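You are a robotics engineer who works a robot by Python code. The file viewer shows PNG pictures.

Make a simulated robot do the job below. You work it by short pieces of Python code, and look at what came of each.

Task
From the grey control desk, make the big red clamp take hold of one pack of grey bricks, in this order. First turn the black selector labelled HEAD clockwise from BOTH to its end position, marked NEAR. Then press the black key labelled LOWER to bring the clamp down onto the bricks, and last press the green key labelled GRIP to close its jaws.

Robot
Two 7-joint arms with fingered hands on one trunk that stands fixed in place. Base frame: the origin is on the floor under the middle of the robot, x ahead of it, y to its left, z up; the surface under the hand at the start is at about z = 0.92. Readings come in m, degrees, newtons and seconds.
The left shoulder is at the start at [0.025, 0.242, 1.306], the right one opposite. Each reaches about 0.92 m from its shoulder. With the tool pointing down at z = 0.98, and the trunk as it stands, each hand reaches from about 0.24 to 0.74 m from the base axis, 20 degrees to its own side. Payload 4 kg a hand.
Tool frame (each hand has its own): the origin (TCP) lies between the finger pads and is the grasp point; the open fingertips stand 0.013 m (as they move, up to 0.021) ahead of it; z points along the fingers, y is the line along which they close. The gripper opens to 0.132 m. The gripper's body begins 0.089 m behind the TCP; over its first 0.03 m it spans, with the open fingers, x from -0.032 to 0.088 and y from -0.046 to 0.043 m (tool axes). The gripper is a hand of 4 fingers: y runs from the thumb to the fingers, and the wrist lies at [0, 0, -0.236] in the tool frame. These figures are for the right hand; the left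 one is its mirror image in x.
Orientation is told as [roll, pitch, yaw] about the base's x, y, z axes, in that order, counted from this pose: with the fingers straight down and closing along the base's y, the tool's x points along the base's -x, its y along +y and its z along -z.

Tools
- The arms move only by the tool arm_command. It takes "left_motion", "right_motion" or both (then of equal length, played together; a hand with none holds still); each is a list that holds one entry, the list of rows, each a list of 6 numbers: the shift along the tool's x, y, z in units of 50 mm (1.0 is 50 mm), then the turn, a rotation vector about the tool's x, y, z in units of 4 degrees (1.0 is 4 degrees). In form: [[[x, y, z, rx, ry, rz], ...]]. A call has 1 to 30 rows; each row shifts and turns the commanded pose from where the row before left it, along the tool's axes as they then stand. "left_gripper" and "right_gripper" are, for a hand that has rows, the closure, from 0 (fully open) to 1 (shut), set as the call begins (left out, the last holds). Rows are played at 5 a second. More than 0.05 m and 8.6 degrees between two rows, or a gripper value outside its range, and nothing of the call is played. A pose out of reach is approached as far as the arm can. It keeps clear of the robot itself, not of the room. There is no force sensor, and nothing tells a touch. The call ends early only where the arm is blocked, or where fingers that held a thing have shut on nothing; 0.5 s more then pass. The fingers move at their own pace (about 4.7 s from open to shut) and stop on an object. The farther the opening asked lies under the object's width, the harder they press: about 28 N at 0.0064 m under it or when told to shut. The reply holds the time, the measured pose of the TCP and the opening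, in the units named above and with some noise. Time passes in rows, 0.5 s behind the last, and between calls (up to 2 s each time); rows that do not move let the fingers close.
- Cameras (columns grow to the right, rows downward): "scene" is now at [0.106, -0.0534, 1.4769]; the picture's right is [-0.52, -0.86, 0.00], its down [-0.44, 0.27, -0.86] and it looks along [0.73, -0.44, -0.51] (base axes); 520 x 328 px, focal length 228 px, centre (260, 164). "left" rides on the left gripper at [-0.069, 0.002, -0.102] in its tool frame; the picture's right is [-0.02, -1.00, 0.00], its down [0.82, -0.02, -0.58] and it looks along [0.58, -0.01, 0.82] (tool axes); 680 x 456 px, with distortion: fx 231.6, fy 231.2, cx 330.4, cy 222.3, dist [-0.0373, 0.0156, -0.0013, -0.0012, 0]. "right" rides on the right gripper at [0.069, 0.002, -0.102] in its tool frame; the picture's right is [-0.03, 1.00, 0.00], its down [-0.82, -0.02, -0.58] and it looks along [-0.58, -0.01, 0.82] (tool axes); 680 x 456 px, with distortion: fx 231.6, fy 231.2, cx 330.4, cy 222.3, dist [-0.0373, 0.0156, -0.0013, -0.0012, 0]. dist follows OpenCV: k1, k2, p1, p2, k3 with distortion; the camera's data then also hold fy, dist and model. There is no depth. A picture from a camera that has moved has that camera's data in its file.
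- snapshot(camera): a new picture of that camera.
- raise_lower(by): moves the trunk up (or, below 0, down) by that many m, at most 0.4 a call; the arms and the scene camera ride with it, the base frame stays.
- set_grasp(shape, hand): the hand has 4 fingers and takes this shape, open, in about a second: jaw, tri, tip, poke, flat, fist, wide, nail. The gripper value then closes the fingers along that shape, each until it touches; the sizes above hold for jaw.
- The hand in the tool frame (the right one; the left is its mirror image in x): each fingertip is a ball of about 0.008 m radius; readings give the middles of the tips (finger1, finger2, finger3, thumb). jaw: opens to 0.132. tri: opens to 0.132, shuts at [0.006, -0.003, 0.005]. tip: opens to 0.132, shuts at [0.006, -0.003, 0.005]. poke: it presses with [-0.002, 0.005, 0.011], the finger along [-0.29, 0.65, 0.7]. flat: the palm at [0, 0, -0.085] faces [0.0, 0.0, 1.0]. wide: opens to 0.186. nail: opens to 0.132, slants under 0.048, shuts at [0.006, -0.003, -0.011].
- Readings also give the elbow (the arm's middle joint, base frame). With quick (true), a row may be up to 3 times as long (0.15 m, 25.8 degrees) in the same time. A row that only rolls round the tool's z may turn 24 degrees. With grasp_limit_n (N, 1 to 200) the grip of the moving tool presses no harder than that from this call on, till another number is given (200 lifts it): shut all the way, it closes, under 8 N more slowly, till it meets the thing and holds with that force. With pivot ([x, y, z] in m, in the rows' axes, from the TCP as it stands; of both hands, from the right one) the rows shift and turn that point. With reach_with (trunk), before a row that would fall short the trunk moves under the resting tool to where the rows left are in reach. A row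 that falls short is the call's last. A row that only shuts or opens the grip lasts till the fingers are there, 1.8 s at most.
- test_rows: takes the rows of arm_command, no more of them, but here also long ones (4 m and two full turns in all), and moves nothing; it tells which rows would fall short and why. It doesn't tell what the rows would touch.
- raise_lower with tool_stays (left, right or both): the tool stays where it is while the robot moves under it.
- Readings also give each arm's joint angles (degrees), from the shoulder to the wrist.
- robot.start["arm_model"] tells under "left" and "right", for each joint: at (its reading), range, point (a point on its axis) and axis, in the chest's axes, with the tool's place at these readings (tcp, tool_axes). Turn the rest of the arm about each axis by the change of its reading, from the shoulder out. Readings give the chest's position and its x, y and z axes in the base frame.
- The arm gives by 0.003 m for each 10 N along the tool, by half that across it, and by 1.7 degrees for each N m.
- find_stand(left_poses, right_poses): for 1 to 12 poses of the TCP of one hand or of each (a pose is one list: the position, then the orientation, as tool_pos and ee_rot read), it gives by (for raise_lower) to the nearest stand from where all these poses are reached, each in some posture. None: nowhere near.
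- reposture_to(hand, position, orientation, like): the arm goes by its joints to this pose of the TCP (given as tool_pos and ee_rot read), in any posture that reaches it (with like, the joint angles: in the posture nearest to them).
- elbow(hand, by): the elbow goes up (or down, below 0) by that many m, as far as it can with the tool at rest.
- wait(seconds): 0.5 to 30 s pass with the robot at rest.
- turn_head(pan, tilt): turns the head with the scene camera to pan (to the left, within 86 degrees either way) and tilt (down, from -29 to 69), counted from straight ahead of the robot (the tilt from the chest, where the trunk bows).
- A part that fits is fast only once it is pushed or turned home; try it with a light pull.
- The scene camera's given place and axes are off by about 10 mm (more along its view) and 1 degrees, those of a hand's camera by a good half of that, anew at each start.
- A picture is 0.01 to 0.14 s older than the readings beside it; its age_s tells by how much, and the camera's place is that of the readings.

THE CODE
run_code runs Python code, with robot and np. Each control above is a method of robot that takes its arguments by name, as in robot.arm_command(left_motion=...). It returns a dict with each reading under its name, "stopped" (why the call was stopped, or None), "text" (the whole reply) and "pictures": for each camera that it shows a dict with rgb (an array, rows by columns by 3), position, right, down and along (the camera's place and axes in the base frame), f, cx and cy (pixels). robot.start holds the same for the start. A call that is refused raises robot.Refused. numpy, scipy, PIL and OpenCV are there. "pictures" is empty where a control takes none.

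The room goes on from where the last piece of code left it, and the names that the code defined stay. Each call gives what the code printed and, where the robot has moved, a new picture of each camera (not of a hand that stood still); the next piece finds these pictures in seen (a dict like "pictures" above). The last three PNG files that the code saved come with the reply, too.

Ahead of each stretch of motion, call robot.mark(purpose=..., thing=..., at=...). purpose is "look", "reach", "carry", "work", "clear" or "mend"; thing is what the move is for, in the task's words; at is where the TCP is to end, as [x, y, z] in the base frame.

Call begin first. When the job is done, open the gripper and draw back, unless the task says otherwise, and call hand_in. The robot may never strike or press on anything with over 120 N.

Request:
begin()

```text
The code runs in /workdir/runs/start0.
clock: 0.0
left_tool_pos: [0.4712, -0.0224, 1.1944]
left_ee_rot: [0.0, 0.0, -0.1]
left_finger_gap: 0.1318
left_shape: jaw
left_fingertips: [[-0.018, 0.0737, 0.0057], [0.018, 0.075, 0.0047], [0.018, -0.0737, 0.0046], [-0.0181, -0.0744, 0.005]]
left_joint angles: [100.9, 11.7, -82.2, 87.8, -80.6, 100.1, -12.4]
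left_elbow: [0.3737, 0.2835, 1.368]
right_tool_pos: [0.3934, -0.5489, 1.2304]
right_ee_rot: [0.1, -0.1, -0.2]
right_finger_gap: 0.132
right_shape: jaw
right_fingertips: [[0.0178, 0.074, 0.0048], [-0.0181, 0.0735, 0.0054], [-0.0181, -0.0742, 0.0046], [0.0183, -0.0739, 0.0055]]
right_joint angles: [-1.7, 120.3, 0.2, 95.2, -60.0, 84.8, 94.7]
right_elbow: [0.0654, -0.5466, 1.4829]
trunk travel left (down, up): [-0.532, 0.224]
chest position: [0.0066, 0.0008, 1.3041]
chest axes: [[0.9998, -0.0004, -0.0194], [0.0004, 1.0, 0.0001], [0.0194, -0.0001, 0.9998]]
head pan, tilt: [-31.2, 30.9]
at 0 s; pictures: scene, right, left
```

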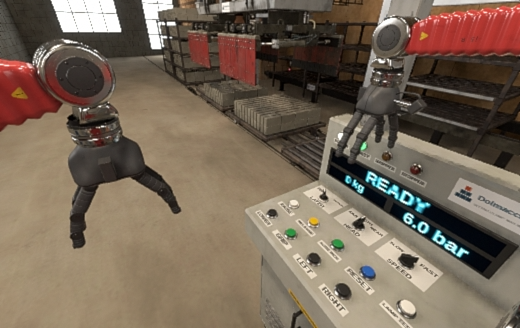

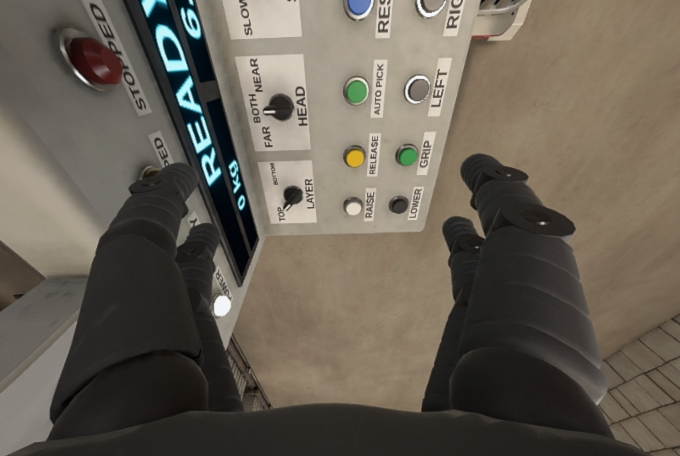

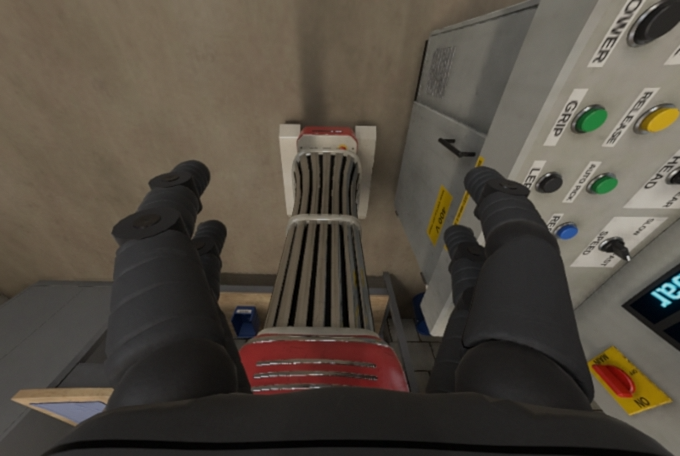

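```python
import numpy as np, cv2
from PIL import Image
S=robot.start
print(S.keys())
for k,p in S['pictures'].items():
    print(k,{a:(b if a!='rgb' else b.shape) for a,b in p.items()})
print(S['arm_model'])
def crop(p,box,sc,name):
    im=Image.fromarray(p['rgb'] if isinstance(p,dict) else p).crop(box)
    im=im.resize((im.width*sc,im.height*sc),Image.BICUBIC); im.save(name)
P0=S['pictures']
crop(P0['scene'],(230,140,470,328),5,'a.png')
crop(P0['right'],(220,0,480,250),4,'b.png')
crop(P0['left'],(480,0,680,300),4,'c.png')
```

```text
dict_keys(['stopped', 'text', 'clock', 'left_tool_pos', 'left_ee_rot', 'left_finger_gap', 'left_shape', 'left_fingertips', 'left_joint angles', 'left_elbow', 'right_tool_pos', 'right_ee_rot', 'right_finger_gap', 'right_shape', 'right_fingertips', 'right_joint angles', 'right_elbow', 'trunk travel left (down, up)', 'chest position', 'chest axes', 'head pan, tilt', 'pictures', 'arm_model'])
scene {'position': array([ 0.106 , -0.0534,  1.4769]), 'right': array([-5.183e-01, -8.552e-01,  3.000e-04]), 'down': array([-0.4396,  0.2661, -0.8579]), 'along': array([ 0.7336, -0.4448, -0.5139]), 'f': 227.8, 'cx': 260.0, 'cy': 164.0, 'age_s': 0.039, 'rgb': (328, 520, 3)}
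right {'position': array([ 0.3235, -0.5461,  1.3338]), 'right': array([ 2.580e-02,  9.996e-01, -6.000e-04]), 'down': array([ 0.8161, -0.0207,  0.5775]), 'along': array([ 0.5773, -0.0153, -0.8163]), 'f': 231.6, 'cx': 330.4, 'cy': 222.3, 'fy': 231.2, 'dist': array([-0.0373,  0.0156, -0.0013, -0.0012,  0.    ]), 'model': 'radial', 'age_s': 0.031, 'rgb': (456, 680, 3)}
left {'position': array([ 0.5397, -0.0206,  1.2958]), 'right': array([ 0.0254, -0.9997, -0.0022]), 'down': array([-0.8152, -0.0221,  0.5787]), 'along': array([-0.5785, -0.013 , -0.8156]), 'f': 231.6, 'cx': 330.4, 'cy': 222.3, 'fy': 231.2, 'dist': array([-0.0373,  0.0156, -0.0013, -0.0012,  0.    ]), 'model': 'radial', 'age_s': 0.033, 'rgb': (456, 680, 3)}
{'left': {'at': [100.91, 11.72, -82.16, 87.8, -80.61, 100.09, -12.44], 'range': [[-66.0, 170.0], [-23.0, 147.0], [-147.0, 147.0], [2.0, 144.0], [-164.0, 164.0], [-115.0, 115.0], [-172.0, 172.0]], 'point': [[0.019, 0.1705, 0.0015], [0.019, 0.2425, 0.0015], [0.121, 0.264, 0.0212], [0.3642, 0.2844, 0.0725], [0.4154, 0.1914, 0.0968], [0.4617, -0.022, 0.1366], [0.4628, -0.022, 0.0816]], 'axis': [[0.0, -1.0, 0.0001], [-0.1899, 0.0001, 0.9818], [-0.9613, -0.2032, -0.186], [0.2154, -0.1336, -0.9674], [-0.2085, 0.9615, -0.1792], [0.9764, 0.2153, 0.019], [-0.0194, 0.0, 0.9998]], 'slides': [False, False, False, False, False, False, False], 'tcp': [0.4663, -0.022, -0.0997], 'tool_axes': [[-0.9998, 0.0002, -0.0194], [0.0002, 1.0, 0.0], [0.0194, 0.0, -0.9998]]}, 'right': {'at': [-1.66, 120.34, 0.23, 95.16, -59.97, 84.85, 94.68], 'range': [[-66.0, 170.0], [-23.0, 147.0], [-147.0, 147.0], [2.0, 144.0], [-164.0, 164.0], [-115.0, 115.0], [-172.0, 172.0]], 'point': [[0.019, -0.1703, 0.0015], [0.019, -0.2423, 0.0015], [0.0205, -0.3339, 0.0551], [0.0549, -0.5474, 0.1793], [0.162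, -0.5656, 0.1874], [0.3827, -0.5479, 0.1719], [0.3838, -0.5479, 0.1169]], 'axis': [[0.0, -1.0, 0.0001], [-0.9996, 0.0, 0.0283], [0.0143, -0.863, 0.505], [0.0203, 0.5052, 0.8628], [0.9943, 0.0797, -0.0701], [-0.0801, 0.9968, -0.0018], [0.0198, -0.0002, -0.9998]], 'slides': [False, False, False, False, False, False, False], 'tcp': [0.3873, -0.5479, -0.0644], 'tool_axes': [[-0.9998, 0.0016, -0.0198], [0.0016, 1.0, -0.0002], [0.0198, -0.0002, -0.9998]]}}
at 0 s; pictures: a.png, b.png, c.png
```

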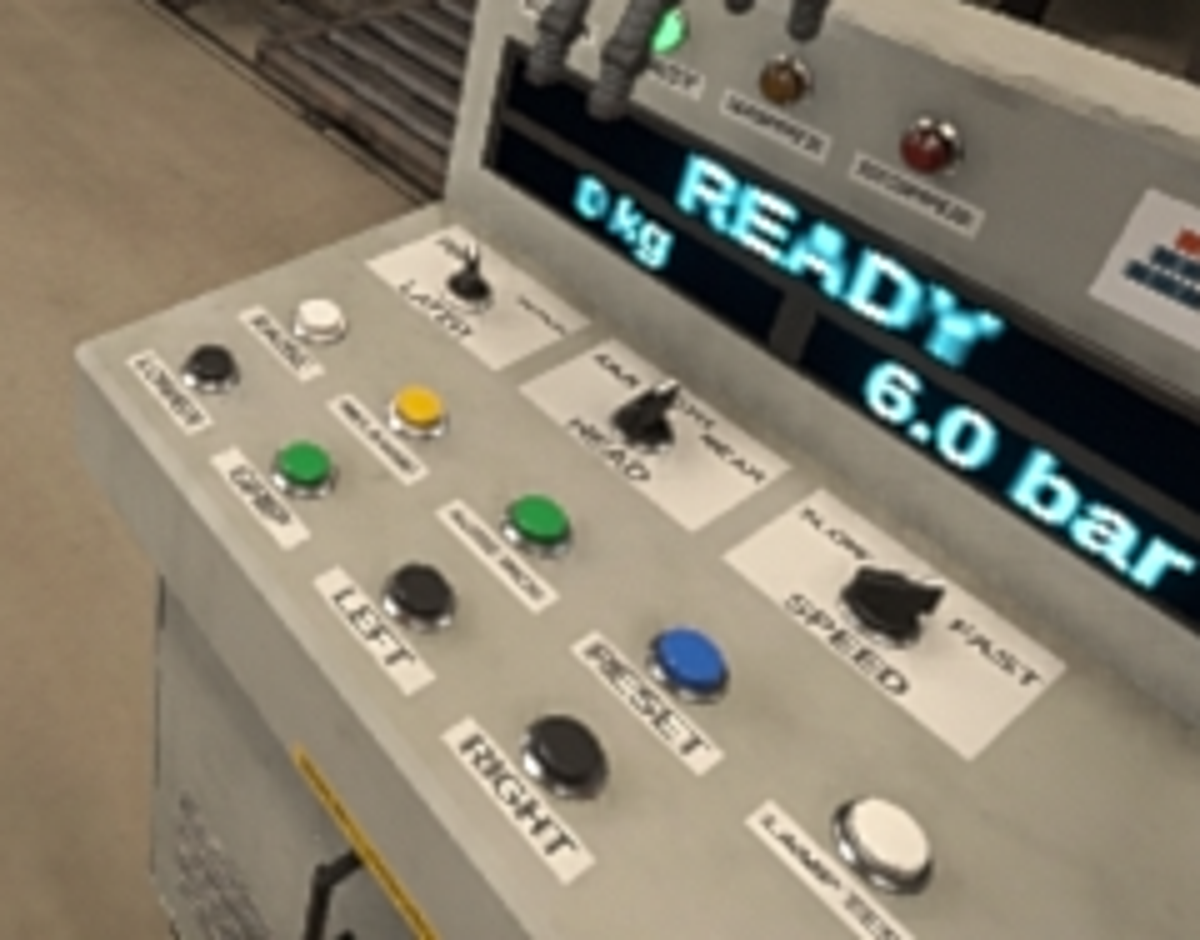

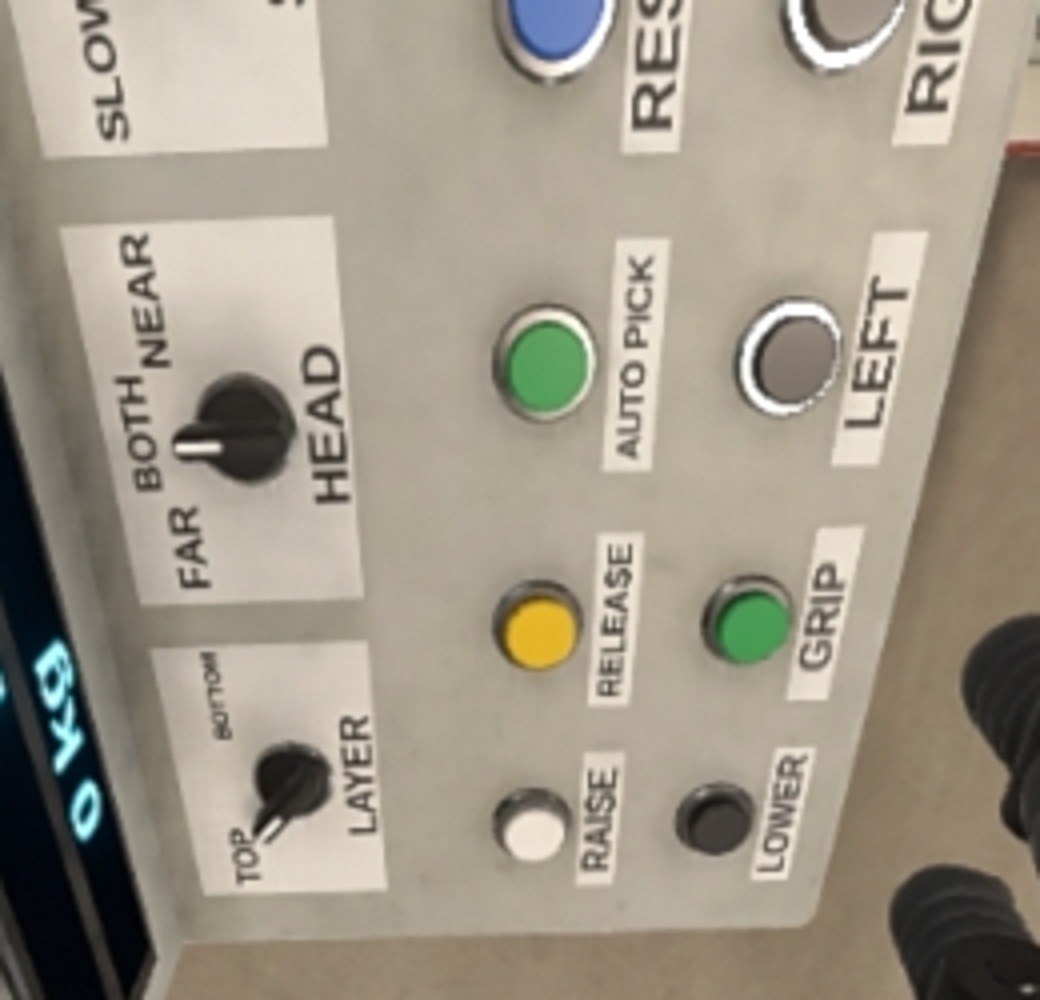

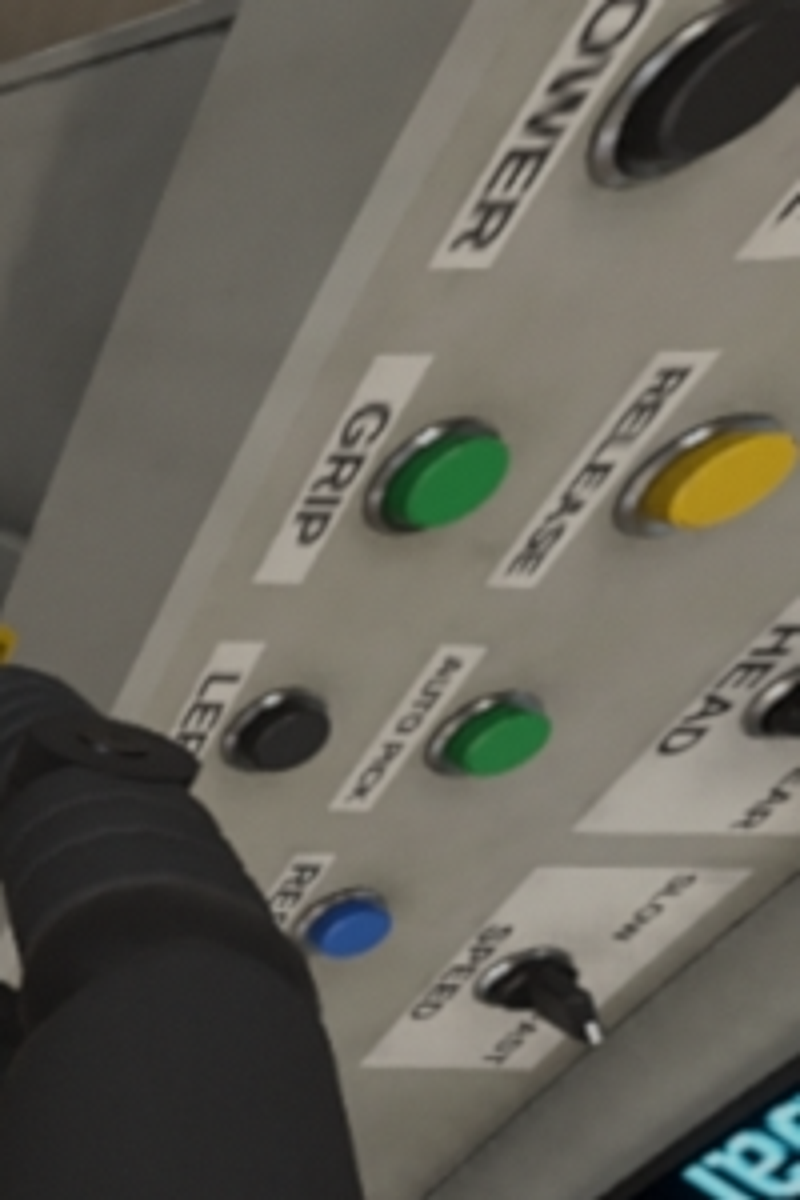

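```python
def ray(p,uv):
    u,v=uv
    if 'dist' in p:
        K=np.array([[p['f'],0,p['cx']],[0,p['fy'],p['cy']],[0,0,1]])
        x,y=cv2.undistortPoints(np.array([[[u,v]]],float),K,np.array(p['dist'],float))[0,0]
    else:
        x=(u-p['cx'])/p['f']; y=(v-p['cy'])/p['f']
    d=p['along']+x*p['right']+y*p['down']
    return np.array(p['position'],float),d/np.linalg.norm(d)
def proj(p,X):
    d=np.array(X,float)-p['position']
    c=np.array([d@p['right'],d@p['down'],d@p['along']])
    if 'dist' in p:
        K=np.array([[p['f'],0,p['cx']],[0,p['fy'],p['cy']],[0,0,1]])
        return cv2.projectPoints(c[None],np.zeros(3),np.zeros(3),K,np.array(p['dist'],float))[0][0,0]
    return np.array([p['cx']+p['f']*c[0]/c[2],p['cy']+p['f']*c[1]/c[2]])
def tri(obs):
    A=np.zeros((3,3));b=np.zeros(3)
    for p,uv in obs:
        o,d=ray(p,uv);M=np.eye(3)-np.outer(d,d);A+=M;b+=M@o
    X=np.linalg.solve(A,b)
    return X,[np.round(proj(p,X)-uv,1) for p,uv in obs]
def cv(o,s,uv): return np.array([o[0]+(uv[0]+.5)/s-.5,o[1]+(uv[1]+.5)/s-.5])
sc={'LOWER':(210,361),'GRIP':(303,461),'RELEASE':(418,404),'RAISE':(319,314),'AUTO':(538,518),'LEFT':(418,587),'RESET':(690,656),'RIGHT':(564,748),
 'Hc1':(520,387),'Hc2':(697,531),'Hc3':(791,465),'Hc4':(610,338),'Lc1':(366,264),'Lc2':(497,370),'Lc3':(590,322),'Sc1':(723,553),'Sc4':(820,488)}
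ri={'LOWER':(717,826),'GRIP':(753,629),'RELEASE':(540,634),'RAISE':(532,833),'AUTO':(547,368),'LEFT':(797,361),
 'Hc1':(363,597),'Hc2':(332,215),'Hc3':(60,227),'Hc4':(141,604),'Lc1':(387,888),'Lc2':(366,641),'Lc3':(151,649),'Sc1':(328,146),'Sc4':(45,157)}
le={'GRIP':(455,480),'RELEASE':(735,479),'LEFT':(293,736),'AUTO':(505,741),'RESET':(354,929),'Hc2':(573,831),'Sc1':(539,867),'Sc4':(752,870)}
O={}
for k in sc:
    obs=[(P0['scene'],cv((230,140),5,sc[k]))]
    if k in ri: obs.append((P0['right'],cv((220,0),4,ri[k])))
    if k in le: obs.append((P0['left'],cv((480,0),4,le[k])))
    O[k]=obs
    if len(obs)>1:
        X,e=tri(obs);print(k,X.round(4),e)
        if len(obs)==3: print('    hands only',tri(obs[1:]))
```

```text
LOWER [ 0.5931 -0.4034  0.9134] [array([1.6, 2.2]), array([1.1, 4.3])]
GRIP [ 0.479  -0.4048  0.9296] [array([4.1, 0.1]), array([2.7, 5.2]), array([-7.2, -0.4])]
    hands only (array([ 0.47411405, -0.4126212 ,  0.92994299]), [array([-1.2,  2.7]), array([-4.1,  3.2])])
RELEASE [ 0.4791 -0.501   0.9301] [array([ 4. , -0.2]), array([3. , 5.2]), array([-9.4, -0.1])]
    hands only (array([ 0.47438934, -0.50841325,  0.93121667]), [array([-1.,  3.]), array([-6.2,  3.6])])
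RAISE [ 0.5956 -0.5029  0.9115] [array([1.6, 1.9]), array([1.1, 4. ])]
AUTO [ 0.374  -0.5014  0.9285] [array([ 4.8, -0.7]), array([3.5, 7. ]), array([-7.2, -0.6])]
    hands only (array([ 0.3691227 , -0.5093286 ,  0.93079369]), [array([-1.4,  3.8]), array([-3.5,  2.6])])
LEFT [ 0.3739 -0.4055  0.9298] [array([ 5. , -0.4]), array([2.4, 7.6]), array([-6.7, -0.2])]
    hands only (array([ 0.36891794, -0.41398335,  0.93137884]), [array([-2.1,  4.2]), array([-3. ,  2.9])])
RESET [ 0.2765 -0.488   0.9394] [array([ 0.9, -3.2]), array([-5.9, -0.5])]
Hc1 [ 0.4682 -0.5838  0.9043] [array([2.4, 1.6]), array([2.1, 4.9])]
Hc2 [ 0.3232 -0.5813  0.9203] [array([ 4.4, -0.9]), array([4. , 7.8]), array([-6.1, -0.2])]
    hands only (array([ 0.3188441 , -0.58813637,  0.92214256]), [array([-1. ,  4.4]), array([-3.3,  2.3])])
Hc3 [ 0.3247 -0.6835  0.9086] [array([4.4, 1. ]), array([6.2, 8.3])]
Hc4 [ 0.473  -0.6895  0.8967] [array([3.1, 1.6]), array([3.4, 5.8])]
Lc1 [ 0.6382 -0.5851  0.8979] [array([1.2, 1.5]), array([0.8, 3.2])]
Lc2 [ 0.4904 -0.5844  0.9018] [array([2.3, 1.7]), array([1.9, 4.7])]
Lc3 [ 0.4944 -0.6903  0.8964] [array([2.6, 1.5]), array([2.7, 5. ])]
Sc1 [ 0.3038 -0.5799  0.9218] [array([ 5. , -0.8]), array([4.7, 8.7]), array([-5.2, -0.5])]
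    hands only (array([ 0.29871043, -0.58744759,  0.9229203 ]), [array([-1. ,  4.4]), array([-2.8,  2.1])])
Sc4 [ 0.3041 -0.6786  0.9211] [array([ 5.1, -1.4]), array([7.1, 8.7]), array([-6.6, -0.6])]
    hands only (array([ 0.29873724, -0.68772741,  0.92192747]), [array([-0.4,  4.2]), array([-3.6,  1.9])])
at 0 s; pictures: none, as the robot has not moved
```

```python
def snap(cam,n=4):
    ps=[robot.snapshot(camera=cam)['pictures'][cam] for i in range(n)]
    p=dict(ps[0])
    p['rgb']=np.mean([q['rgb'].astype(float) for q in ps],0).round().astype(np.uint8)
    for k in ('position','right','down','along'): p[k]=np.mean([q[k] for q in ps],0)
    print(cam,np.std([q['position'] for q in ps],0),np.std([q['along'] for q in ps],0))
    return p
A0={c:snap(c,4) for c in ('scene','right','left')}
crop(A0['right'],(250,80,310,135),16,'a.png')
crop(A0['scene'],(335,200,435,280),11,'b.png')
crop(A0['left'],(580,215,660,285),13,'c.png')
```

```text
scene [0. 0. 0.] [0. 0. 0.]
right [0. 0. 0.] [0. 0. 0.]
left [0. 0. 0.] [0. 0. 0.]
at 0 s; pictures: a.png, b.png, c.png
```

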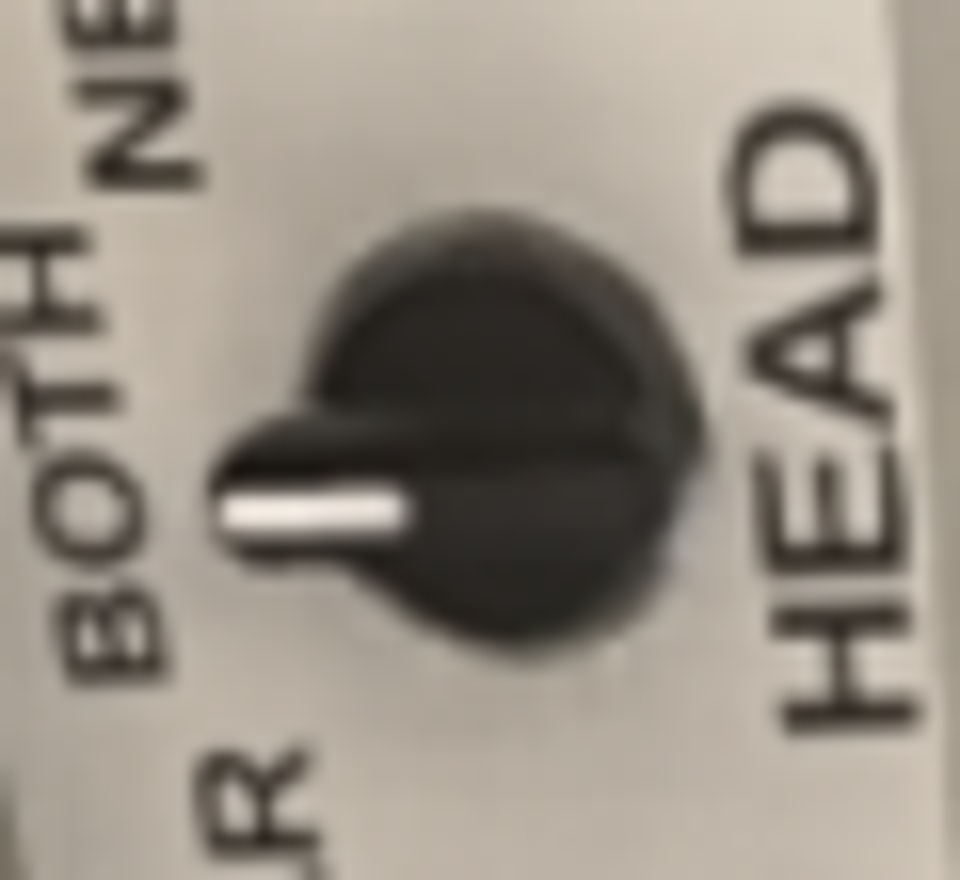

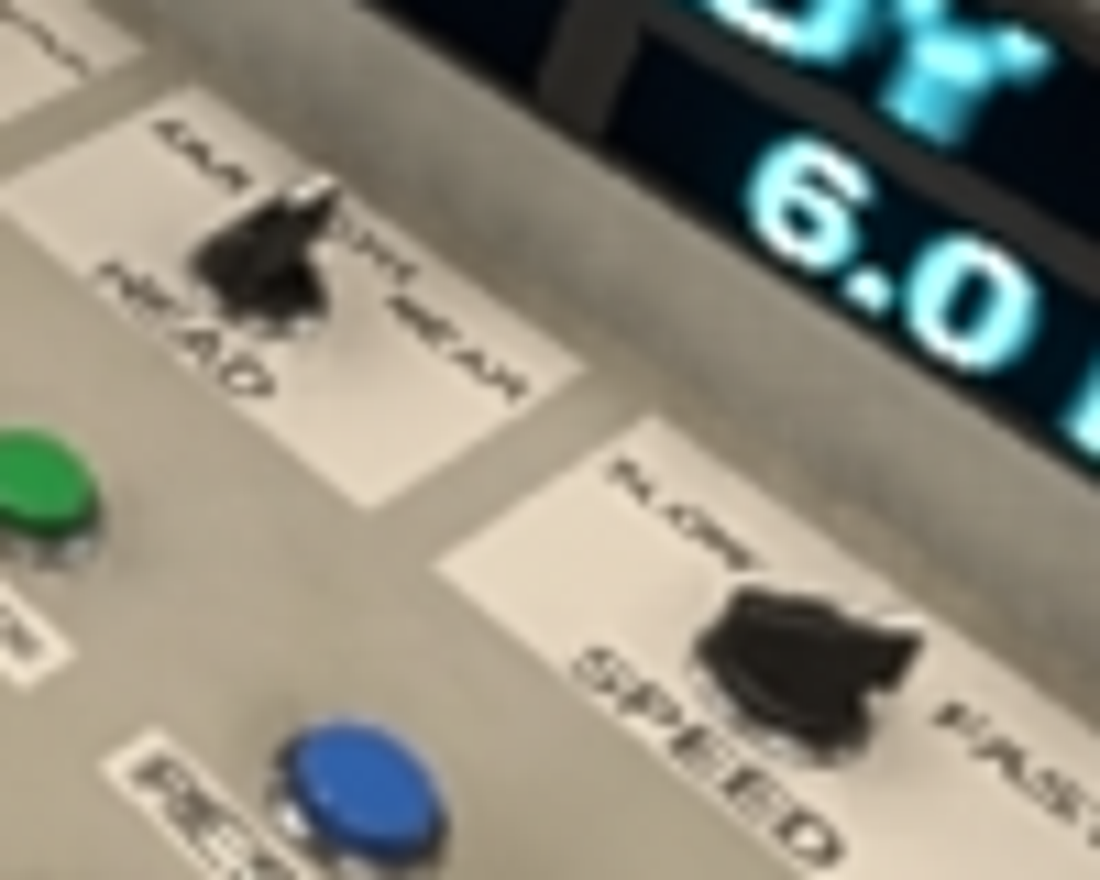

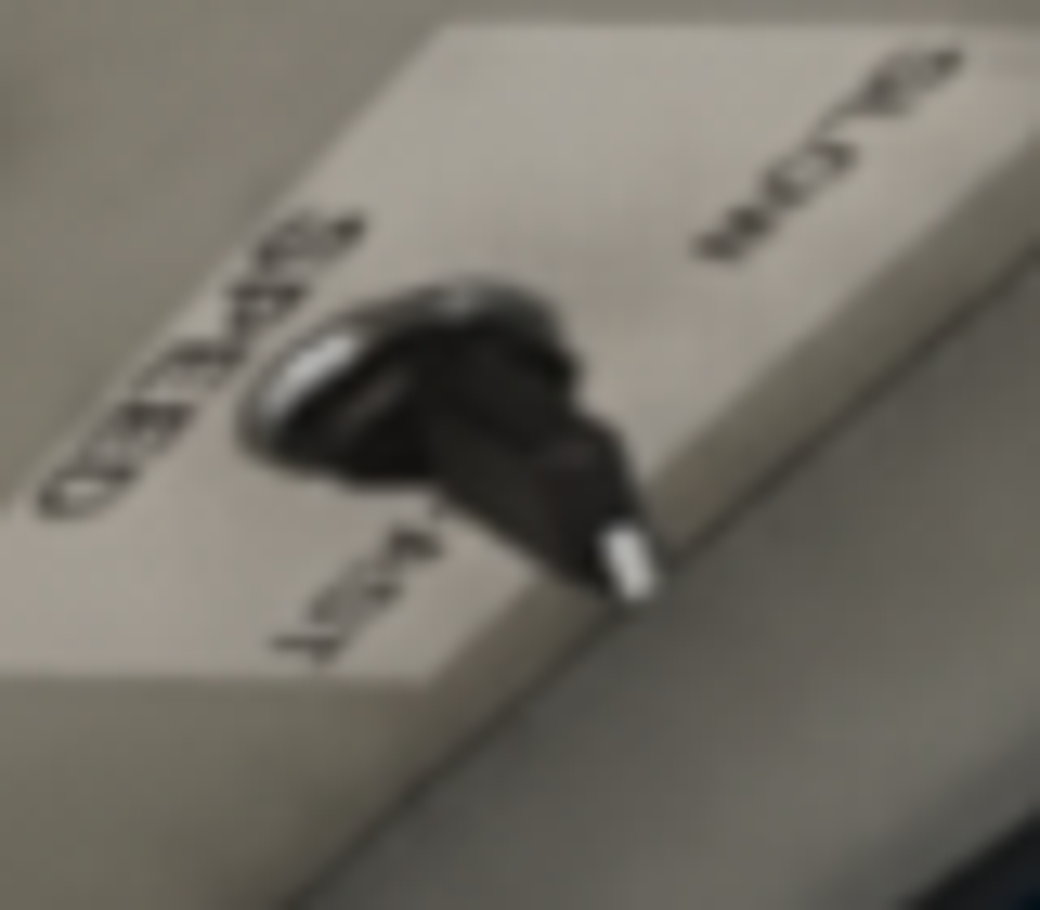

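```python
from scipy.optimize import least_squares
from scipy.spatial.transform import Rotation as Rot
# label corners: a = far(+x),front(+y); b = far,back; c = near,back; d = near,front
def lab(d,n,a=None,b=None,c=None,e=None):
    for s,v in zip('abcd',(a,b,c,e)):
        if v is not None: d['p'+n+s]=v
sc={'LOWER':(210,361),'GRIP':(303,461),'RELEASE':(418,404),'RAISE':(319,314),'AUTO':(538,516),'LEFT':(418,587),'RESET':(690,655),
 'pHa':(520,387),'pHd':(697,531),'pHc':(791,465),'pHb':(610,338),'pLa':(366,264),'pLd':(497,370),'pLc':(590,322),'pSa':(723,555),'pSb':(820,488),'pSd':(970,760),'pSc':(1067,665)}
ri={'LOWER':(717,826),'GRIP':(753,629),'RELEASE':(540,636),'RAISE':(532,835),'AUTO':(547,369),'LEFT':(797,361),
 'pHa':(363,597),'pHd':(332,215),'pHc':(60,227),'pHb':(141,604),'pLa':(387,888),'pLd':(366,641),'pLc':(151,649),'pSa':(328,146),'pSb':(45,157)}
le={'GRIP':(455,480),'RELEASE':(735,479),'LEFT':(293,736),'AUTO':(505,741),'RESET':(354,929),'pHd':(573,831),'pSa':(539,867),'pSb':(752,870),'pSd':(359,1066),'pSc':(532,1070)}
lab(sc,'LOW',(124,361),(143,352),(211,424),(190,434)); lab(ri,'LOW',(785,878),(751,880),(777,749),(816,746)); lab(le,'LOW',None,None,(489,268),(429,268))
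lab(sc,'GRI',(210,459),(233,448),(310,537),(286,549)); lab(ri,'GRI',(830,699),(787,700),(818,528),(865,526)); lab(le,'GRI',(378,355),(435,355),(303,583),(253,583))
lab(sc,'LEF',(313,581),(339,567),(436,679),(411,695)); lab(ri,'LEF',(877,464),(832,465),(874,233),(929,231)); lab(le,'LEF',(222,643),(266,643))
lab(sc,'RIG',(442,737),(470,717)); lab(ri,'RIG',(948,143),(892,144))
lab(sc,'RAI',(238,315),(257,306),(324,371),(305,380)); lab(ri,'RAI',(612,884),(575,885),(585,753),(625,751)); lab(le,'RAI',None,None,None,(735,259))
lab(sc,'REL',(329,404),(349,394),(428,472),(408,483)); lab(ri,'REL',(627,705),(587,706),(598,534),(644,532)); lab(le,'REL',(657,352),(722,351),(532,587),(487,586))
lab(sc,'AUT',(436,511),(458,499),(558,598),(537,612)); lab(ri,'AUT',(651,470),(602,471),(617,240),(671,238)); lab(le,'AUT',(442,646),(487,647),(364,811),(329,810))
lab(sc,'RES',(570,647),(593,631)); lab(ri,'RES',(679,152),(621,153)); lab(le,'RES',(297,855),(335,855))
views=[('scene',P0['scene'],{k:cv((230,140),5,v) for k,v in sc.items()}),
       ('right',P0['right'],{k:cv((220,0),4,v) for k,v in ri.items()}),
       ('left',P0['left'],{k:cv((480,0),4,v) for k,v in le.items()})]
def corr(p,d):
    R=np.array([p['right'],p['down'],p['along']]).T
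    U,_,Vt=np.linalg.svd(R);R=U@Vt
    q=dict(p); q['position']=p['position']+R@d[:3]
    R2=R@Rot.from_rotvec(d[3:]).as_matrix()
    q['right'],q['down'],q['along']=R2.T
    return q
def projn(p,X):
    d=np.atleast_2d(X)-p['position']
    x=d@p['right']/(d@p['along']); y=d@p['down']/(d@p['along'])
    if 'dist' in p:
        k1,k2,p1,p2,k3=p['dist']; r=x*x+y*y; s=1+k1*r+k2*r*r
        x,y=x*s+2*p1*x*y+p2*(r+2*x*x), y*s+p1*(r+2*y*y)+2*p2*x*y
    return np.stack([p['cx']+p['f']*x,p['cy']+p.get('fy',p['f'])*y],1)
cams=['scene','right','left']
def BA(views,flat=True,show=True):
    cnt={}
    for c,p,o in views:
        for k in o: cnt.setdefault(k,[]).append((p,o[k]))
    names=[k for k in cnt if len(cnt[k])>1]
    X0=np.array([tri(cnt[k])[0] for k in names]); ix={k:i for i,k in enumerate(names)}
    pl=[ix[k] for k in names if k[0]=='p']; bt=[ix[k] for k in names if k.isupper()]
    sig={'scene':np.r_[.007,.007,.012,[np.radians(.8)]*3],'right':np.r_[.004,.004,.006,[np.radians(.45)]*3]}; sig['left']=sig['right']
    def f(v):
        D=dict(zip(cams,v[:18].reshape(3,6))); z0,a,b,h=v[18:22]; X=v[22:].reshape(-1,3); r=[]
        for c,p,o in views:
            ks=[k for k in o if k in ix]
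            r.append(((projn(corr(p,D[c]),X[[ix[k] for k in ks]])-np.array([o[k] for k in ks]))/.4).ravel())
        zp=z0+a*(X[:,0]-.4)+b*(X[:,1]+.55)
        r.append((X[pl,2]-zp[pl])/.0003); r.append((X[bt,2]-zp[bt]-h)/.0003)
        for c in cams: r.append(D[c]/sig[c])
        r.append(np.array([a,b])/(.0005 if flat else 1))
        return np.concatenate(r)
    s=least_squares(f,np.r_[np.zeros(18),.92,0,0,.012,X0.ravel()],x_scale='jac',loss='soft_l1',f_scale=2)
    C=np.linalg.inv(s.jac.T@s.jac); sd=np.sqrt(np.diag(C)); v=s.x
    D=dict(zip(cams,v[:18].reshape(3,6))); X=dict(zip(names,v[22:].reshape(-1,3)))
    if show:
        print('cost',s.cost,len(s.fun)-len(v),'plane',v[18:22].round(4),sd[18:22].round(4))
        for c in cams: print(c,(D[c][:3]*1000).round(1),np.degrees(D[c][3:]).round(2))
        for k in names:
            if k[0]!='p' or k[:2]=='pH': print(k,X[k].round(4),sd[22+3*ix[k]:25+3*ix[k]].round(4))
    return D,X
D,X=BA(views,False)
D,X=BA(views,True)
```

```text
cost 39.730455211907 142 plane [ 0.9197 -0.0043 -0.0043  0.0103] [0.0058 0.0058 0.0062 0.0005]
scene [ 7.  -1.9  2.7] [-0.33  0.85 -0.89]
right [-0.3  2.2  5.1] [-0.06 -0.05  0.21]
left [-2.6  2.   2.9] [ 0.21 -0.17  0.22]
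LOWER [ 0.5778 -0.4133  0.9286] [0.0045 0.004  0.0056]
GRIP [ 0.4746 -0.412   0.929 ] [0.0041 0.0038 0.0055]
RELEASE [ 0.475  -0.5084  0.9297] [0.0042 0.0043 0.0056]
RAISE [ 0.5795 -0.5081  0.929 ] [0.0046 0.0044 0.0057]
AUTO [ 0.3697 -0.5074  0.9299] [0.0042 0.0042 0.0056]
LEFT [ 0.3698 -0.4121  0.9295] [0.004  0.0038 0.0054]
RESET [ 0.2654 -0.5063  0.9303] [0.0044 0.0044 0.0057]
pHa [ 0.458  -0.586   0.9196] [0.0044 0.0049 0.0059]
pHd [ 0.3188 -0.5863  0.9202] [0.0044 0.0048 0.0059]
pHc [ 0.3191 -0.685   0.9206] [0.0046 0.0057 0.0062]
pHb [ 0.4584 -0.6849  0.92  ] [0.0046 0.0057 0.0062]
cost 40.211373276082966 142 plane [ 0.9181 -0.     -0.      0.0103] [0.0053 0.0005 0.0005 0.0005]
scene [ 7.3 -1.3  2.6] [-0.24  0.75 -0.64]
right [-0.3  2.1  6.2] [-0.19  0.07  0.3 ]
left [-2.6  2.3  2. ] [ 0.46 -0.32  0.14]
LOWER [ 0.5794 -0.4123  0.9284] [0.0041 0.0037 0.0053]
GRIP [ 0.4762 -0.4109  0.9284] [0.0036 0.0035 0.0052]
RELEASE [ 0.4766 -0.5074  0.9287] [0.0038 0.0041 0.0053]
RAISE [ 0.5812 -0.5072  0.9284] [0.0043 0.0042 0.0053]
AUTO [ 0.3712 -0.5063  0.9284] [0.0037 0.004  0.0052]
LEFT [ 0.3713 -0.411   0.9285] [0.0036 0.0035 0.0052]
RESET [ 0.2668 -0.5052  0.9284] [0.0041 0.0041 0.0053]
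pHa [ 0.4598 -0.5851  0.9182] [0.0039 0.0047 0.0053]
pHd [ 0.3203 -0.5855  0.9182] [0.004  0.0047 0.0053]
pHc [ 0.3205 -0.6844  0.9181] [0.0042 0.0056 0.0054]
pHb [ 0.4601 -0.6843  0.9181] [0.0042 0.0057 0.0054]
at 0 s; pictures: none, as the robot has not moved
```

```python
C0={c:corr(P0[c],D[c]) for c in cams}
def onz(p,uv,z):
    o,d=ray(p,uv); return o+d*(z-o[2])/d[2]
print('white mid',tri([(C0['right'],cv((250,80),16,(312,511))),(C0['scene'],cv((335,200),11,(310,186)))]))
print('speed white mid',tri([(C0['left'],cv((580,215),13,(628,561))),(C0['scene'],cv((335,200),11,(888,620)))]))
for n,uv in dict(tip=(210,510),w0=(218,511),w1=(408,510),tail=(665,500),edge=(540,465),edge2=(290,565)).items(): print(n,onz(C0['right'],cv((250,80),16,uv),.953).round(4))
for n,uv in dict(top=(485,207),bot=(525,660),right=(708,430),left=(303,420)).items(): print(n,onz(C0['right'],cv((250,80),16,uv),.920).round(4))
crop(A0['scene'],(310,90,520,300),5,'a.png')
crop(A0['right'],(0,0,300,380),3,'b.png')
```

```text
white mid (array([ 0.39049838, -0.63889788,  0.95294463]), [array([0., 0.]), array([0., 0.])])
speed white mid (array([ 0.2206258 , -0.63684802,  0.9509997 ]), [array([-0.2, -0. ]), array([ 0. , -0.1])])
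tip [ 0.39   -0.6484  0.953 ]
w0 [ 0.3901 -0.6477  0.953 ]
w1 [ 0.3907 -0.6299  0.953 ]
tail [ 0.3906 -0.6057  0.953 ]
edge [ 0.3872 -0.617   0.953 ]
edge2 [ 0.3951 -0.6418  0.953 ]
top [ 0.3691 -0.6252  0.92  ]
bot [ 0.4109 -0.6274  0.92  ]
right [ 0.3897 -0.6058  0.92  ]
left [ 0.3874 -0.6464  0.92  ]
at 0 s; pictures: a.png, b.png
```

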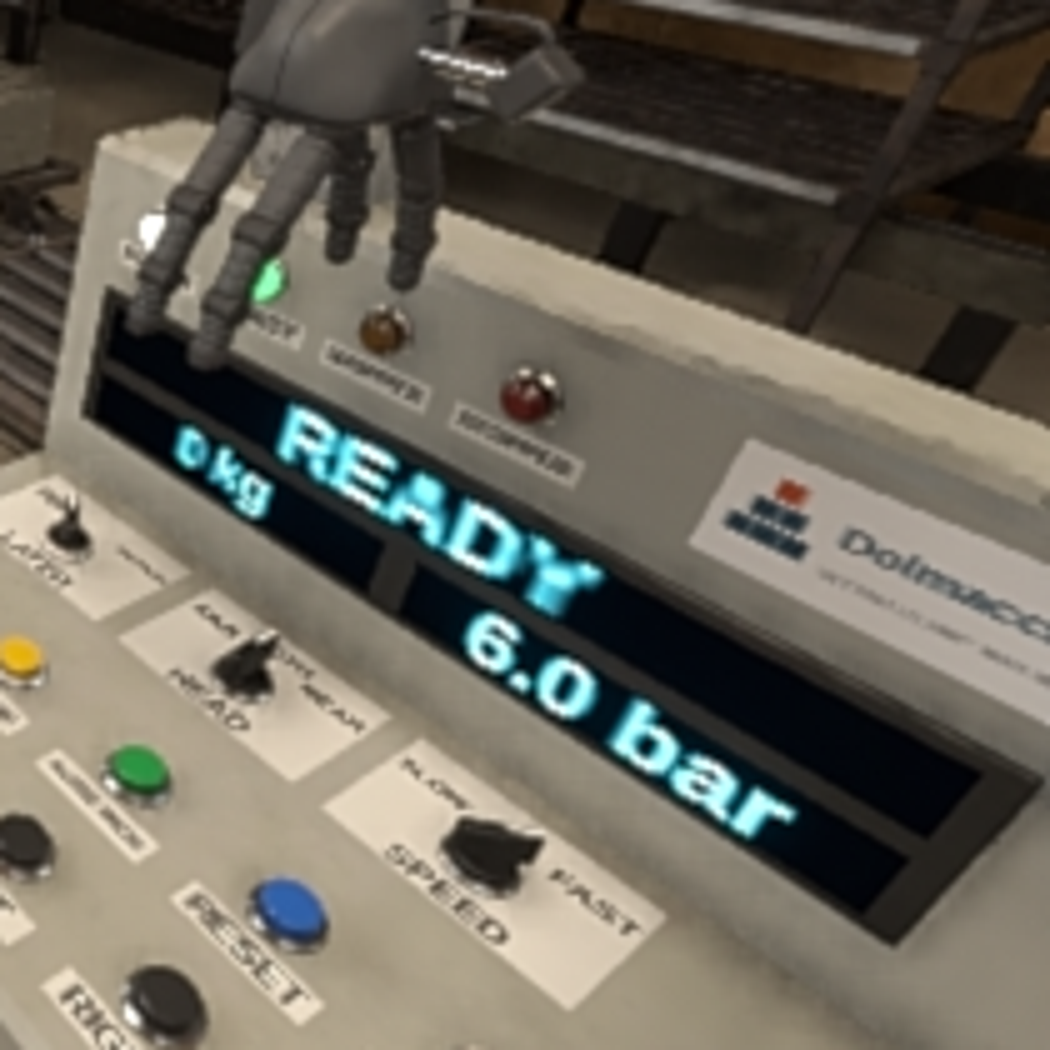

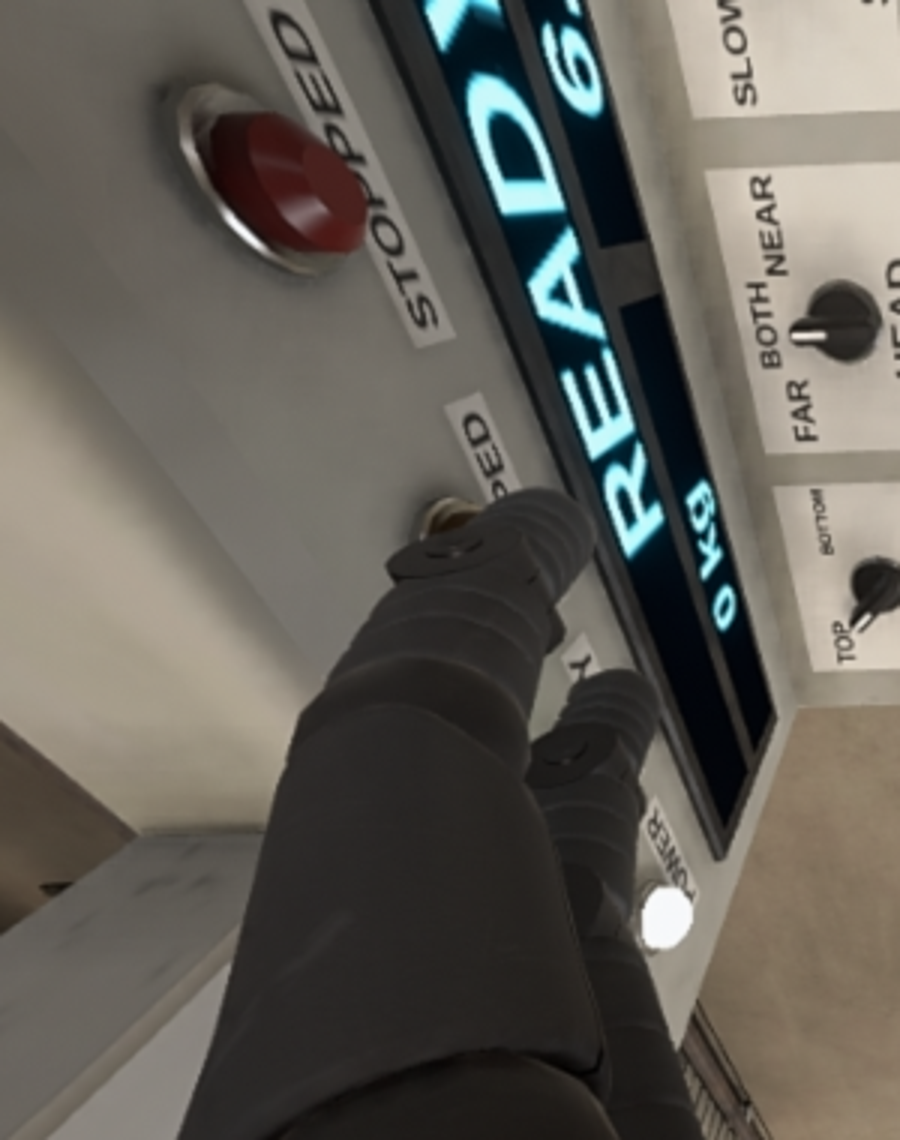

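```python
ss=lambda uv:(C0['scene'],cv((310,90),5,uv)); rr=lambda uv:(C0['right'],cv((0,0),3,uv))
for n,a,b in [('stop lamp',(522,402),(335,190)),('stop lab tl',(456,402),(417,348)),('stop lab bl',(447,430),(456,339)),('grip lab tr',(432,388),(444,404)),('grip lab br',(421,413),(479,391)),
  ('disp tl',(107,284),(722,860)),('disp bl',(83,412),(778,716)),('foot',(44,455),(797,707)),('gap l',(384,545),(620,307)),('gap r',(420,570),(600,249)),('power',(152,230),(668,917))]:
    print(n,tri([ss(a),rr(b)]))
R0=np.diag([-1.,1,-1])
def Rof(rpy): return Rot.from_euler('xyz',rpy,degrees=True).as_matrix()@R0
def rpyof(R): return Rot.from_matrix(R@R0.T).as_euler('xyz',degrees=True)
def rows_from(poses,p,R):
    rows=[]
    for q,Q in poses:
        rows.append(list(R.T@(np.array(q)-p)/.05)+list(np.degrees(Rot.from_matrix(R.T@Q).as_rotvec())/4)); p,R=np.array(q),Q
    return [[list(map(float,r)) for r in rows]]
p=np.array(S['right_tool_pos']);R=Rof(S['right_ee_rot'])
K=np.array([.390,-.626,.95])
for y in (90,-90):
    poses=[(K+[0,0,.08],Rof([0,0,y])),(K,Rof([0,0,y])),(K,Rof([0,0,y-50]))]
    print(y,robot.test_rows(right_motion=rows_from(poses,p,R))['text'])
```

```text
stop lamp (array([ 0.32519382, -0.68552901,  1.15359343]), [array([-0.6,  0. ]), array([-2.8, -2.1])])
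stop lab tl (array([ 0.36115035, -0.70275806,  1.12820842]), [array([0.1, 0. ]), array([0.2, 0.1])])
stop lab bl (array([ 0.36209775, -0.70662291,  1.10690315]), [array([-0.1, -0. ]), array([-0.4, -0.4])])
grip lab tr (array([ 0.37525868, -0.70059705,  1.1307828 ]), [array([0., 0.]), array([0.1, 0.1])])
grip lab br (array([ 0.37650349, -0.70248577,  1.11192788]), [array([0.1, 0. ]), array([0.4, 0.4])])
disp tl (array([ 0.61541756, -0.69517313,  1.09470293]), [array([0., 0.]), array([0. , 0.1])])
disp bl (array([ 0.61099626, -0.69220675,  0.98266463]), [array([0.1, 0.1]), array([0.1, 0.4])])
foot (array([ 0.65647493, -0.70550606,  0.91114748]), [array([-0.3, -0.4]), array([-0.2, -1. ])])
gap l (array([ 0.36630552, -0.69589597,  1.02099178]), [array([0.1, 0. ]), array([0.2, 0.2])])
gap r (array([ 0.34513267, -0.70073189,  1.01471252]), [array([-0.4, -0.1]), array([-0.8, -1. ])])
power (array([ 0.5843029 , -0.693045  ,  1.15111333]), [array([0. , 0.1]), array([-0. ,  0.3])])
90 every row is in reach
right fingertips at the last pose, as now bent (base frame): [[0.327, -0.581, 0.947], [0.354, -0.558, 0.947], [0.45, -0.671, 0.947], [0.422, -0.694, 0.947]]
-90 every row is in reach
right fingertips at the last pose, as now bent (base frame): [[0.45, -0.671, 0.947], [0.422, -0.694, 0.947], [0.327, -0.581, 0.947], [0.354, -0.558, 0.947]]
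at 0 s; pictures: scene
```

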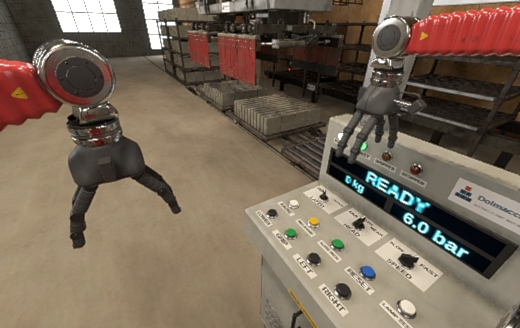

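```python
AM=S['arm_model']['right']
cp=np.array(S['chest position']); CA=np.array(S['chest axes']).T
def fk(q):
    Rm=np.eye(3);t=np.zeros(3);pts=[]
    for i in range(7):
        a=np.array(AM['axis'][i]);a=a/np.linalg.norm(a);pt=np.array(AM['point'][i])
        pts.append(cp+CA@(Rm@pt+t))
        Ri=Rot.from_rotvec(a*np.radians(q[i]-AM['at'][i])).as_matrix()
        t=t+Rm@(pt-Ri@pt);Rm=Rm@Ri
    return cp+CA@(Rm@np.array(AM['tcp'])+t),CA@Rm@np.array(AM['tool_axes']).T,np.array(pts)
rg=np.array(AM['range'])
def ik(p,R,q0,w=2e-4,m=2):
    def f(q):
        a,b,_=fk(q); return np.r_[(a-p)*10,Rot.from_matrix(R.T@b).as_rotvec()*3,(q-q0)*w]
    s=least_squares(f,np.clip(q0,rg[:,0]+m+.1,rg[:,1]-m-.1),bounds=(rg[:,0]+m,rg[:,1]-m)); return s.x,np.abs(s.fun[:6]).max()
Rz=lambda a:Rot.from_euler('z',a,degrees=True).as_matrix()
Rx=lambda a:Rot.from_euler('x',a,degrees=True).as_matrix()
Ry=lambda a:Rot.from_euler('y',a,degrees=True).as_matrix()
def interp(p0,R0_,p1,R1,n):
    rv=Rot.from_matrix(R0_.T@R1).as_rotvec()
    return [(p0+(p1-p0)*s,R0_@Rot.from_rotvec(rv*s).as_matrix()) for s in np.arange(1,n+1)/n]
print('layer',onz(C0['right'],cv((220,0),4,(255,842)),.953),onz(C0['right'],cv((220,0),4,(279,819)),.953))
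for tilt in (0,8):
    Rg=Rx(-tilt)@Rof([0,0,-90]); print('tilt',tilt,'z',Rg[:,2].round(2))
    q=np.array(S['right_joint angles'])
    path=interp(p,R,K+[0,0.01,.07],Rg,10)+[(K,Rg)]+[(K,Rz(-a)@Rg) for a in (15,30,45,50,60)]
    for i,(a,b) in enumerate(path):
        q,e=ik(a,b,q)
        if i>=9: print(q.round(0),round(e,3),'elbow',fk(q)[2][3].round(3),'wrist',fk(q)[2][5].round(3))
    print(robot.test_rows(right_motion=rows_from(path,p,R))['text'])
```

```text
layer [ 0.56558853 -0.64282078  0.953     ] [ 0.55309221 -0.62955572  0.953     ]
tilt 0 z [ 0.  0. -1.]
[-27. 122. -15.  90. -53.  50. 170.] 0.0 elbow [ 0.135 -0.546  1.45 ] wrist [ 0.39  -0.616  1.256]
[-41. 119.  -8.  85. -53.  44. 169.] 0.0 elbow [ 0.159 -0.554  1.408] wrist [ 0.39  -0.626  1.186]
[-45. 129. -17.  85. -31.  36. 170.] 0.0 elbow [ 0.202 -0.521  1.434] wrist [ 0.39  -0.626  1.186]
[-49. 137. -24.  85.  -9.  33. 170.] 0.0 elbow [ 0.237 -0.491  1.443] wrist [ 0.39  -0.626  1.186]
[-54. 144. -30.  85.  12.  33. 170.] 0.0 elbow [ 0.267 -0.462  1.442] wrist [ 0.39  -0.626  1.186]
[-55. 145. -31.  85.  18.  34. 170.] 0.034 elbow [ 0.272 -0.458  1.44 ] wrist [ 0.387 -0.629  1.185]
[-56. 145. -34.  86.  27.  34. 170.] 0.158 elbow [ 0.273 -0.459  1.437] wrist [ 0.372 -0.638  1.181]
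right hand would fall short: row 16 (row 16: joint 2, 7 at its end (1 is at the shoulder); short by 0.002 m and 5.0 degrees; another posture of the arm reaches the last pose; with reach_with the robot looks for a place from which the rows are in reach)
right fingertips at the last pose, as now bent (base frame): [[0.441, -0.681, 0.947], [0.41, -0.699, 0.947], [0.335, -0.571, 0.947], [0.366, -0.553, 0.947]]
tilt 8 z [ 0.   -0.14 -0.99]
[-33. 137. -23.  96. -43.  35. 170.] 0.0 elbow [ 0.189 -0.492  1.497] wrist [ 0.39  -0.583  1.254]
[-45. 134. -18.  91. -43.  29. 170.] 0.0 elbow [ 0.217 -0.504  1.448] wrist [ 0.39  -0.593  1.184]
[-50. 141. -23.  89. -22.  28. 170.] 0.0 elbow [ 0.252 -0.472  1.451] wrist [ 0.398 -0.594  1.184]
[-54. 145. -27.  86.  -4.  30. 170.] 0.068 elbow [ 0.272 -0.456  1.444] wrist [ 0.402 -0.606  1.183]
[-56. 145. -31.  84.  11.  33. 170.] 0.242 elbow [ 0.276 -0.457  1.435] wrist [ 0.392 -0.628  1.18 ]
[-57. 145. -32.  84.  15.  34. 170.] 0.302 elbow [ 0.277 -0.458  1.432] wrist [ 0.386 -0.635  1.179]
[-58. 145. -34.  84.  25.  34. 170.] 0.426 elbow [ 0.278 -0.459  1.429] wrist [ 0.371 -0.644  1.175]
right hand would fall short: row 14, 15, 16 (row 14: joint 2, 7 at its end (1 is at the shoulder); short by 0.001 m and 13.0 degrees; another posture of the arm reaches the last pose; with reach_with the robot looks for a place from which the rows are in reach)
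right fingertips at the last pose, as now bent (base frame): [[0.44, -0.681, 0.944], [0.409, -0.699, 0.95], [0.335, -0.571, 0.949], [0.366, -0.553, 0.944]]
at 0 s; pictures: scene
```

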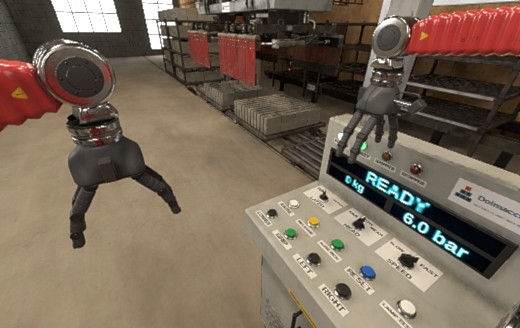

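```python
cp0=cp.copy()
def lean(t,phi): return Rz(phi)@Rx(-t)@Rz(-phi)
for h in (0,.08,.14,.2):
  cp=cp0+[0,0,h]
  for t,phi in ((5,45),(10,25),(10,45),(12,60)):
    Rg=lean(t,phi)@Rof([0,0,-90])
    q=np.array(S['right_joint angles'])
    path=interp(p+[0,0,h],R,K+[0,0.01,.07],Rg,8)+[(K,Rg)]+[(K,Rz(-a)@Rg) for a in (25,50,60)]
    out=[]
    for i,(a,b) in enumerate(path):
        q,e=ik(a,b,q)
        if i in (8,10): out.append((q.round(0).astype(int).tolist(),round(float(e),2),fk(q)[2][3].round(2).tolist()))
    print(h,t,phi,out,round(e,2))
cp=cp0.copy()
crop(A0['scene'],(0,20,200,260),4,'a.png')
crop(A0['scene'],(320,0,480,170),6,'b.png')
crop(A0['scene'],(150,0,350,170),6,'c.png')
```

```text
0 5 45 [([-39, 124, -16, 90, -50, 33, 170], 0.0, [0.17, -0.54, 1.43]), ([-54, 145, -32, 89, 16, 27, 170], 0.15, [0.27, -0.46, 1.45])] 0.28
0 10 25 [([-44, 135, -22, 95, -42, 21, 170], 0.0, [0.22, -0.5, 1.46]), ([-55, 145, -32, 88, 15, 26, 170], 0.35, [0.27, -0.46, 1.44])] 0.47
0 10 45 [([-40, 131, -22, 95, -46, 21, 170], 0.0, [0.19, -0.52, 1.45]), ([-53, 145, -32, 92, 15, 21, 170], 0.28, [0.27, -0.46, 1.45])] 0.41
0 12 60 [([-37, 128, -23, 97, -48, 19, 170], 0.0, [0.18, -0.53, 1.45]), ([-51, 145, -31, 95, 15, 15, 170], 0.23, [0.26, -0.46, 1.46])] 0.36
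0.08 5 45 [([-58, 123, -6, 84, -47, 26, 168], 0.0, [0.21, -0.54, 1.46]), ([-64, 144, -25, 86, 19, 21, 170], 0.09, [0.29, -0.46, 1.48])] 0.17
0.08 10 25 [([-60, 134, -15, 88, -40, 15, 170], 0.0, [0.25, -0.5, 1.47]), ([-64, 145, -26, 88, 19, 19, 170], 0.26, [0.29, -0.46, 1.48])] 0.38
0.08 10 45 [([-58, 129, -13, 89, -43, 14, 169], 0.0, [0.23, -0.52, 1.47]), ([-64, 145, -26, 89, 19, 15, 170], 0.17, [0.29, -0.46, 1.48])] 0.29
0.08 12 60 [([-56, 126, -14, 90, -46, 12, 169], 0.0, [0.21, -0.53, 1.47]), ([-64, 145, -25, 91, 20, 10, 170], 0.11, [0.29, -0.45, 1.48])] 0.23
0.14 5 45 [([-64, 121, -3, 84, -51, 20, 170], 0.25, [0.2, -0.55, 1.49]), ([-64, 135, -20, 88, 12, 13, 170], 0.39, [0.26, -0.5, 1.52])] 0.4
0.14 10 25 [([-64, 128, -10, 87, -45, 13, 170], 0.29, [0.23, -0.52, 1.51]), ([-64, 140, -22, 91, 15, 11, 170], 0.46, [0.28, -0.48, 1.53])] 0.47
0.14 10 45 [([-64, 125, -8, 86, -48, 12, 170], 0.24, [0.22, -0.54, 1.5]), ([-64, 138, -21, 92, 14, 7, 170], 0.42, [0.27, -0.48, 1.53])] 0.43
0.14 12 60 [([-64, 122, -7, 87, -50, 10, 170], 0.19, [0.21, -0.54, 1.5]), ([-64, 137, -20, 93, 13, 3, 170], 0.38, [0.27, -0.49, 1.53])] 0.4
0.2 5 45 [([-64, 117, -3, 86, -55, 16, 170], 0.69, [0.18, -0.56, 1.54]), ([-64, 128, -16, 90, 5, 8, 170], 0.77, [0.23, -0.53, 1.57])] 0.77
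0.2 10 25 [([-64, 121, -7, 87, -52, 12, 170], 0.73, [0.2, -0.55, 1.55]), ([-64, 132, -19, 92, 8, 6, 170], 0.84, [0.25, -0.51, 1.58])] 0.84
0.2 10 45 [([-64, 118, -6, 87, -54, 11, 170], 0.69, [0.19, -0.55, 1.55]), ([-64, 131, -17, 93, 7, 3, 170], 0.8, [0.24, -0.52, 1.57])] 0.81
0.2 12 60 [([-64, 116, -5, 88, -56, 8, 170], 0.65, [0.18, -0.56, 1.54]), ([-64, 117, 0, 91, 83, -21, 82], 0.71, [0.18, -0.56, 1.54])] 0.73
at 0 s; pictures: a.png, b.png, c.png
```

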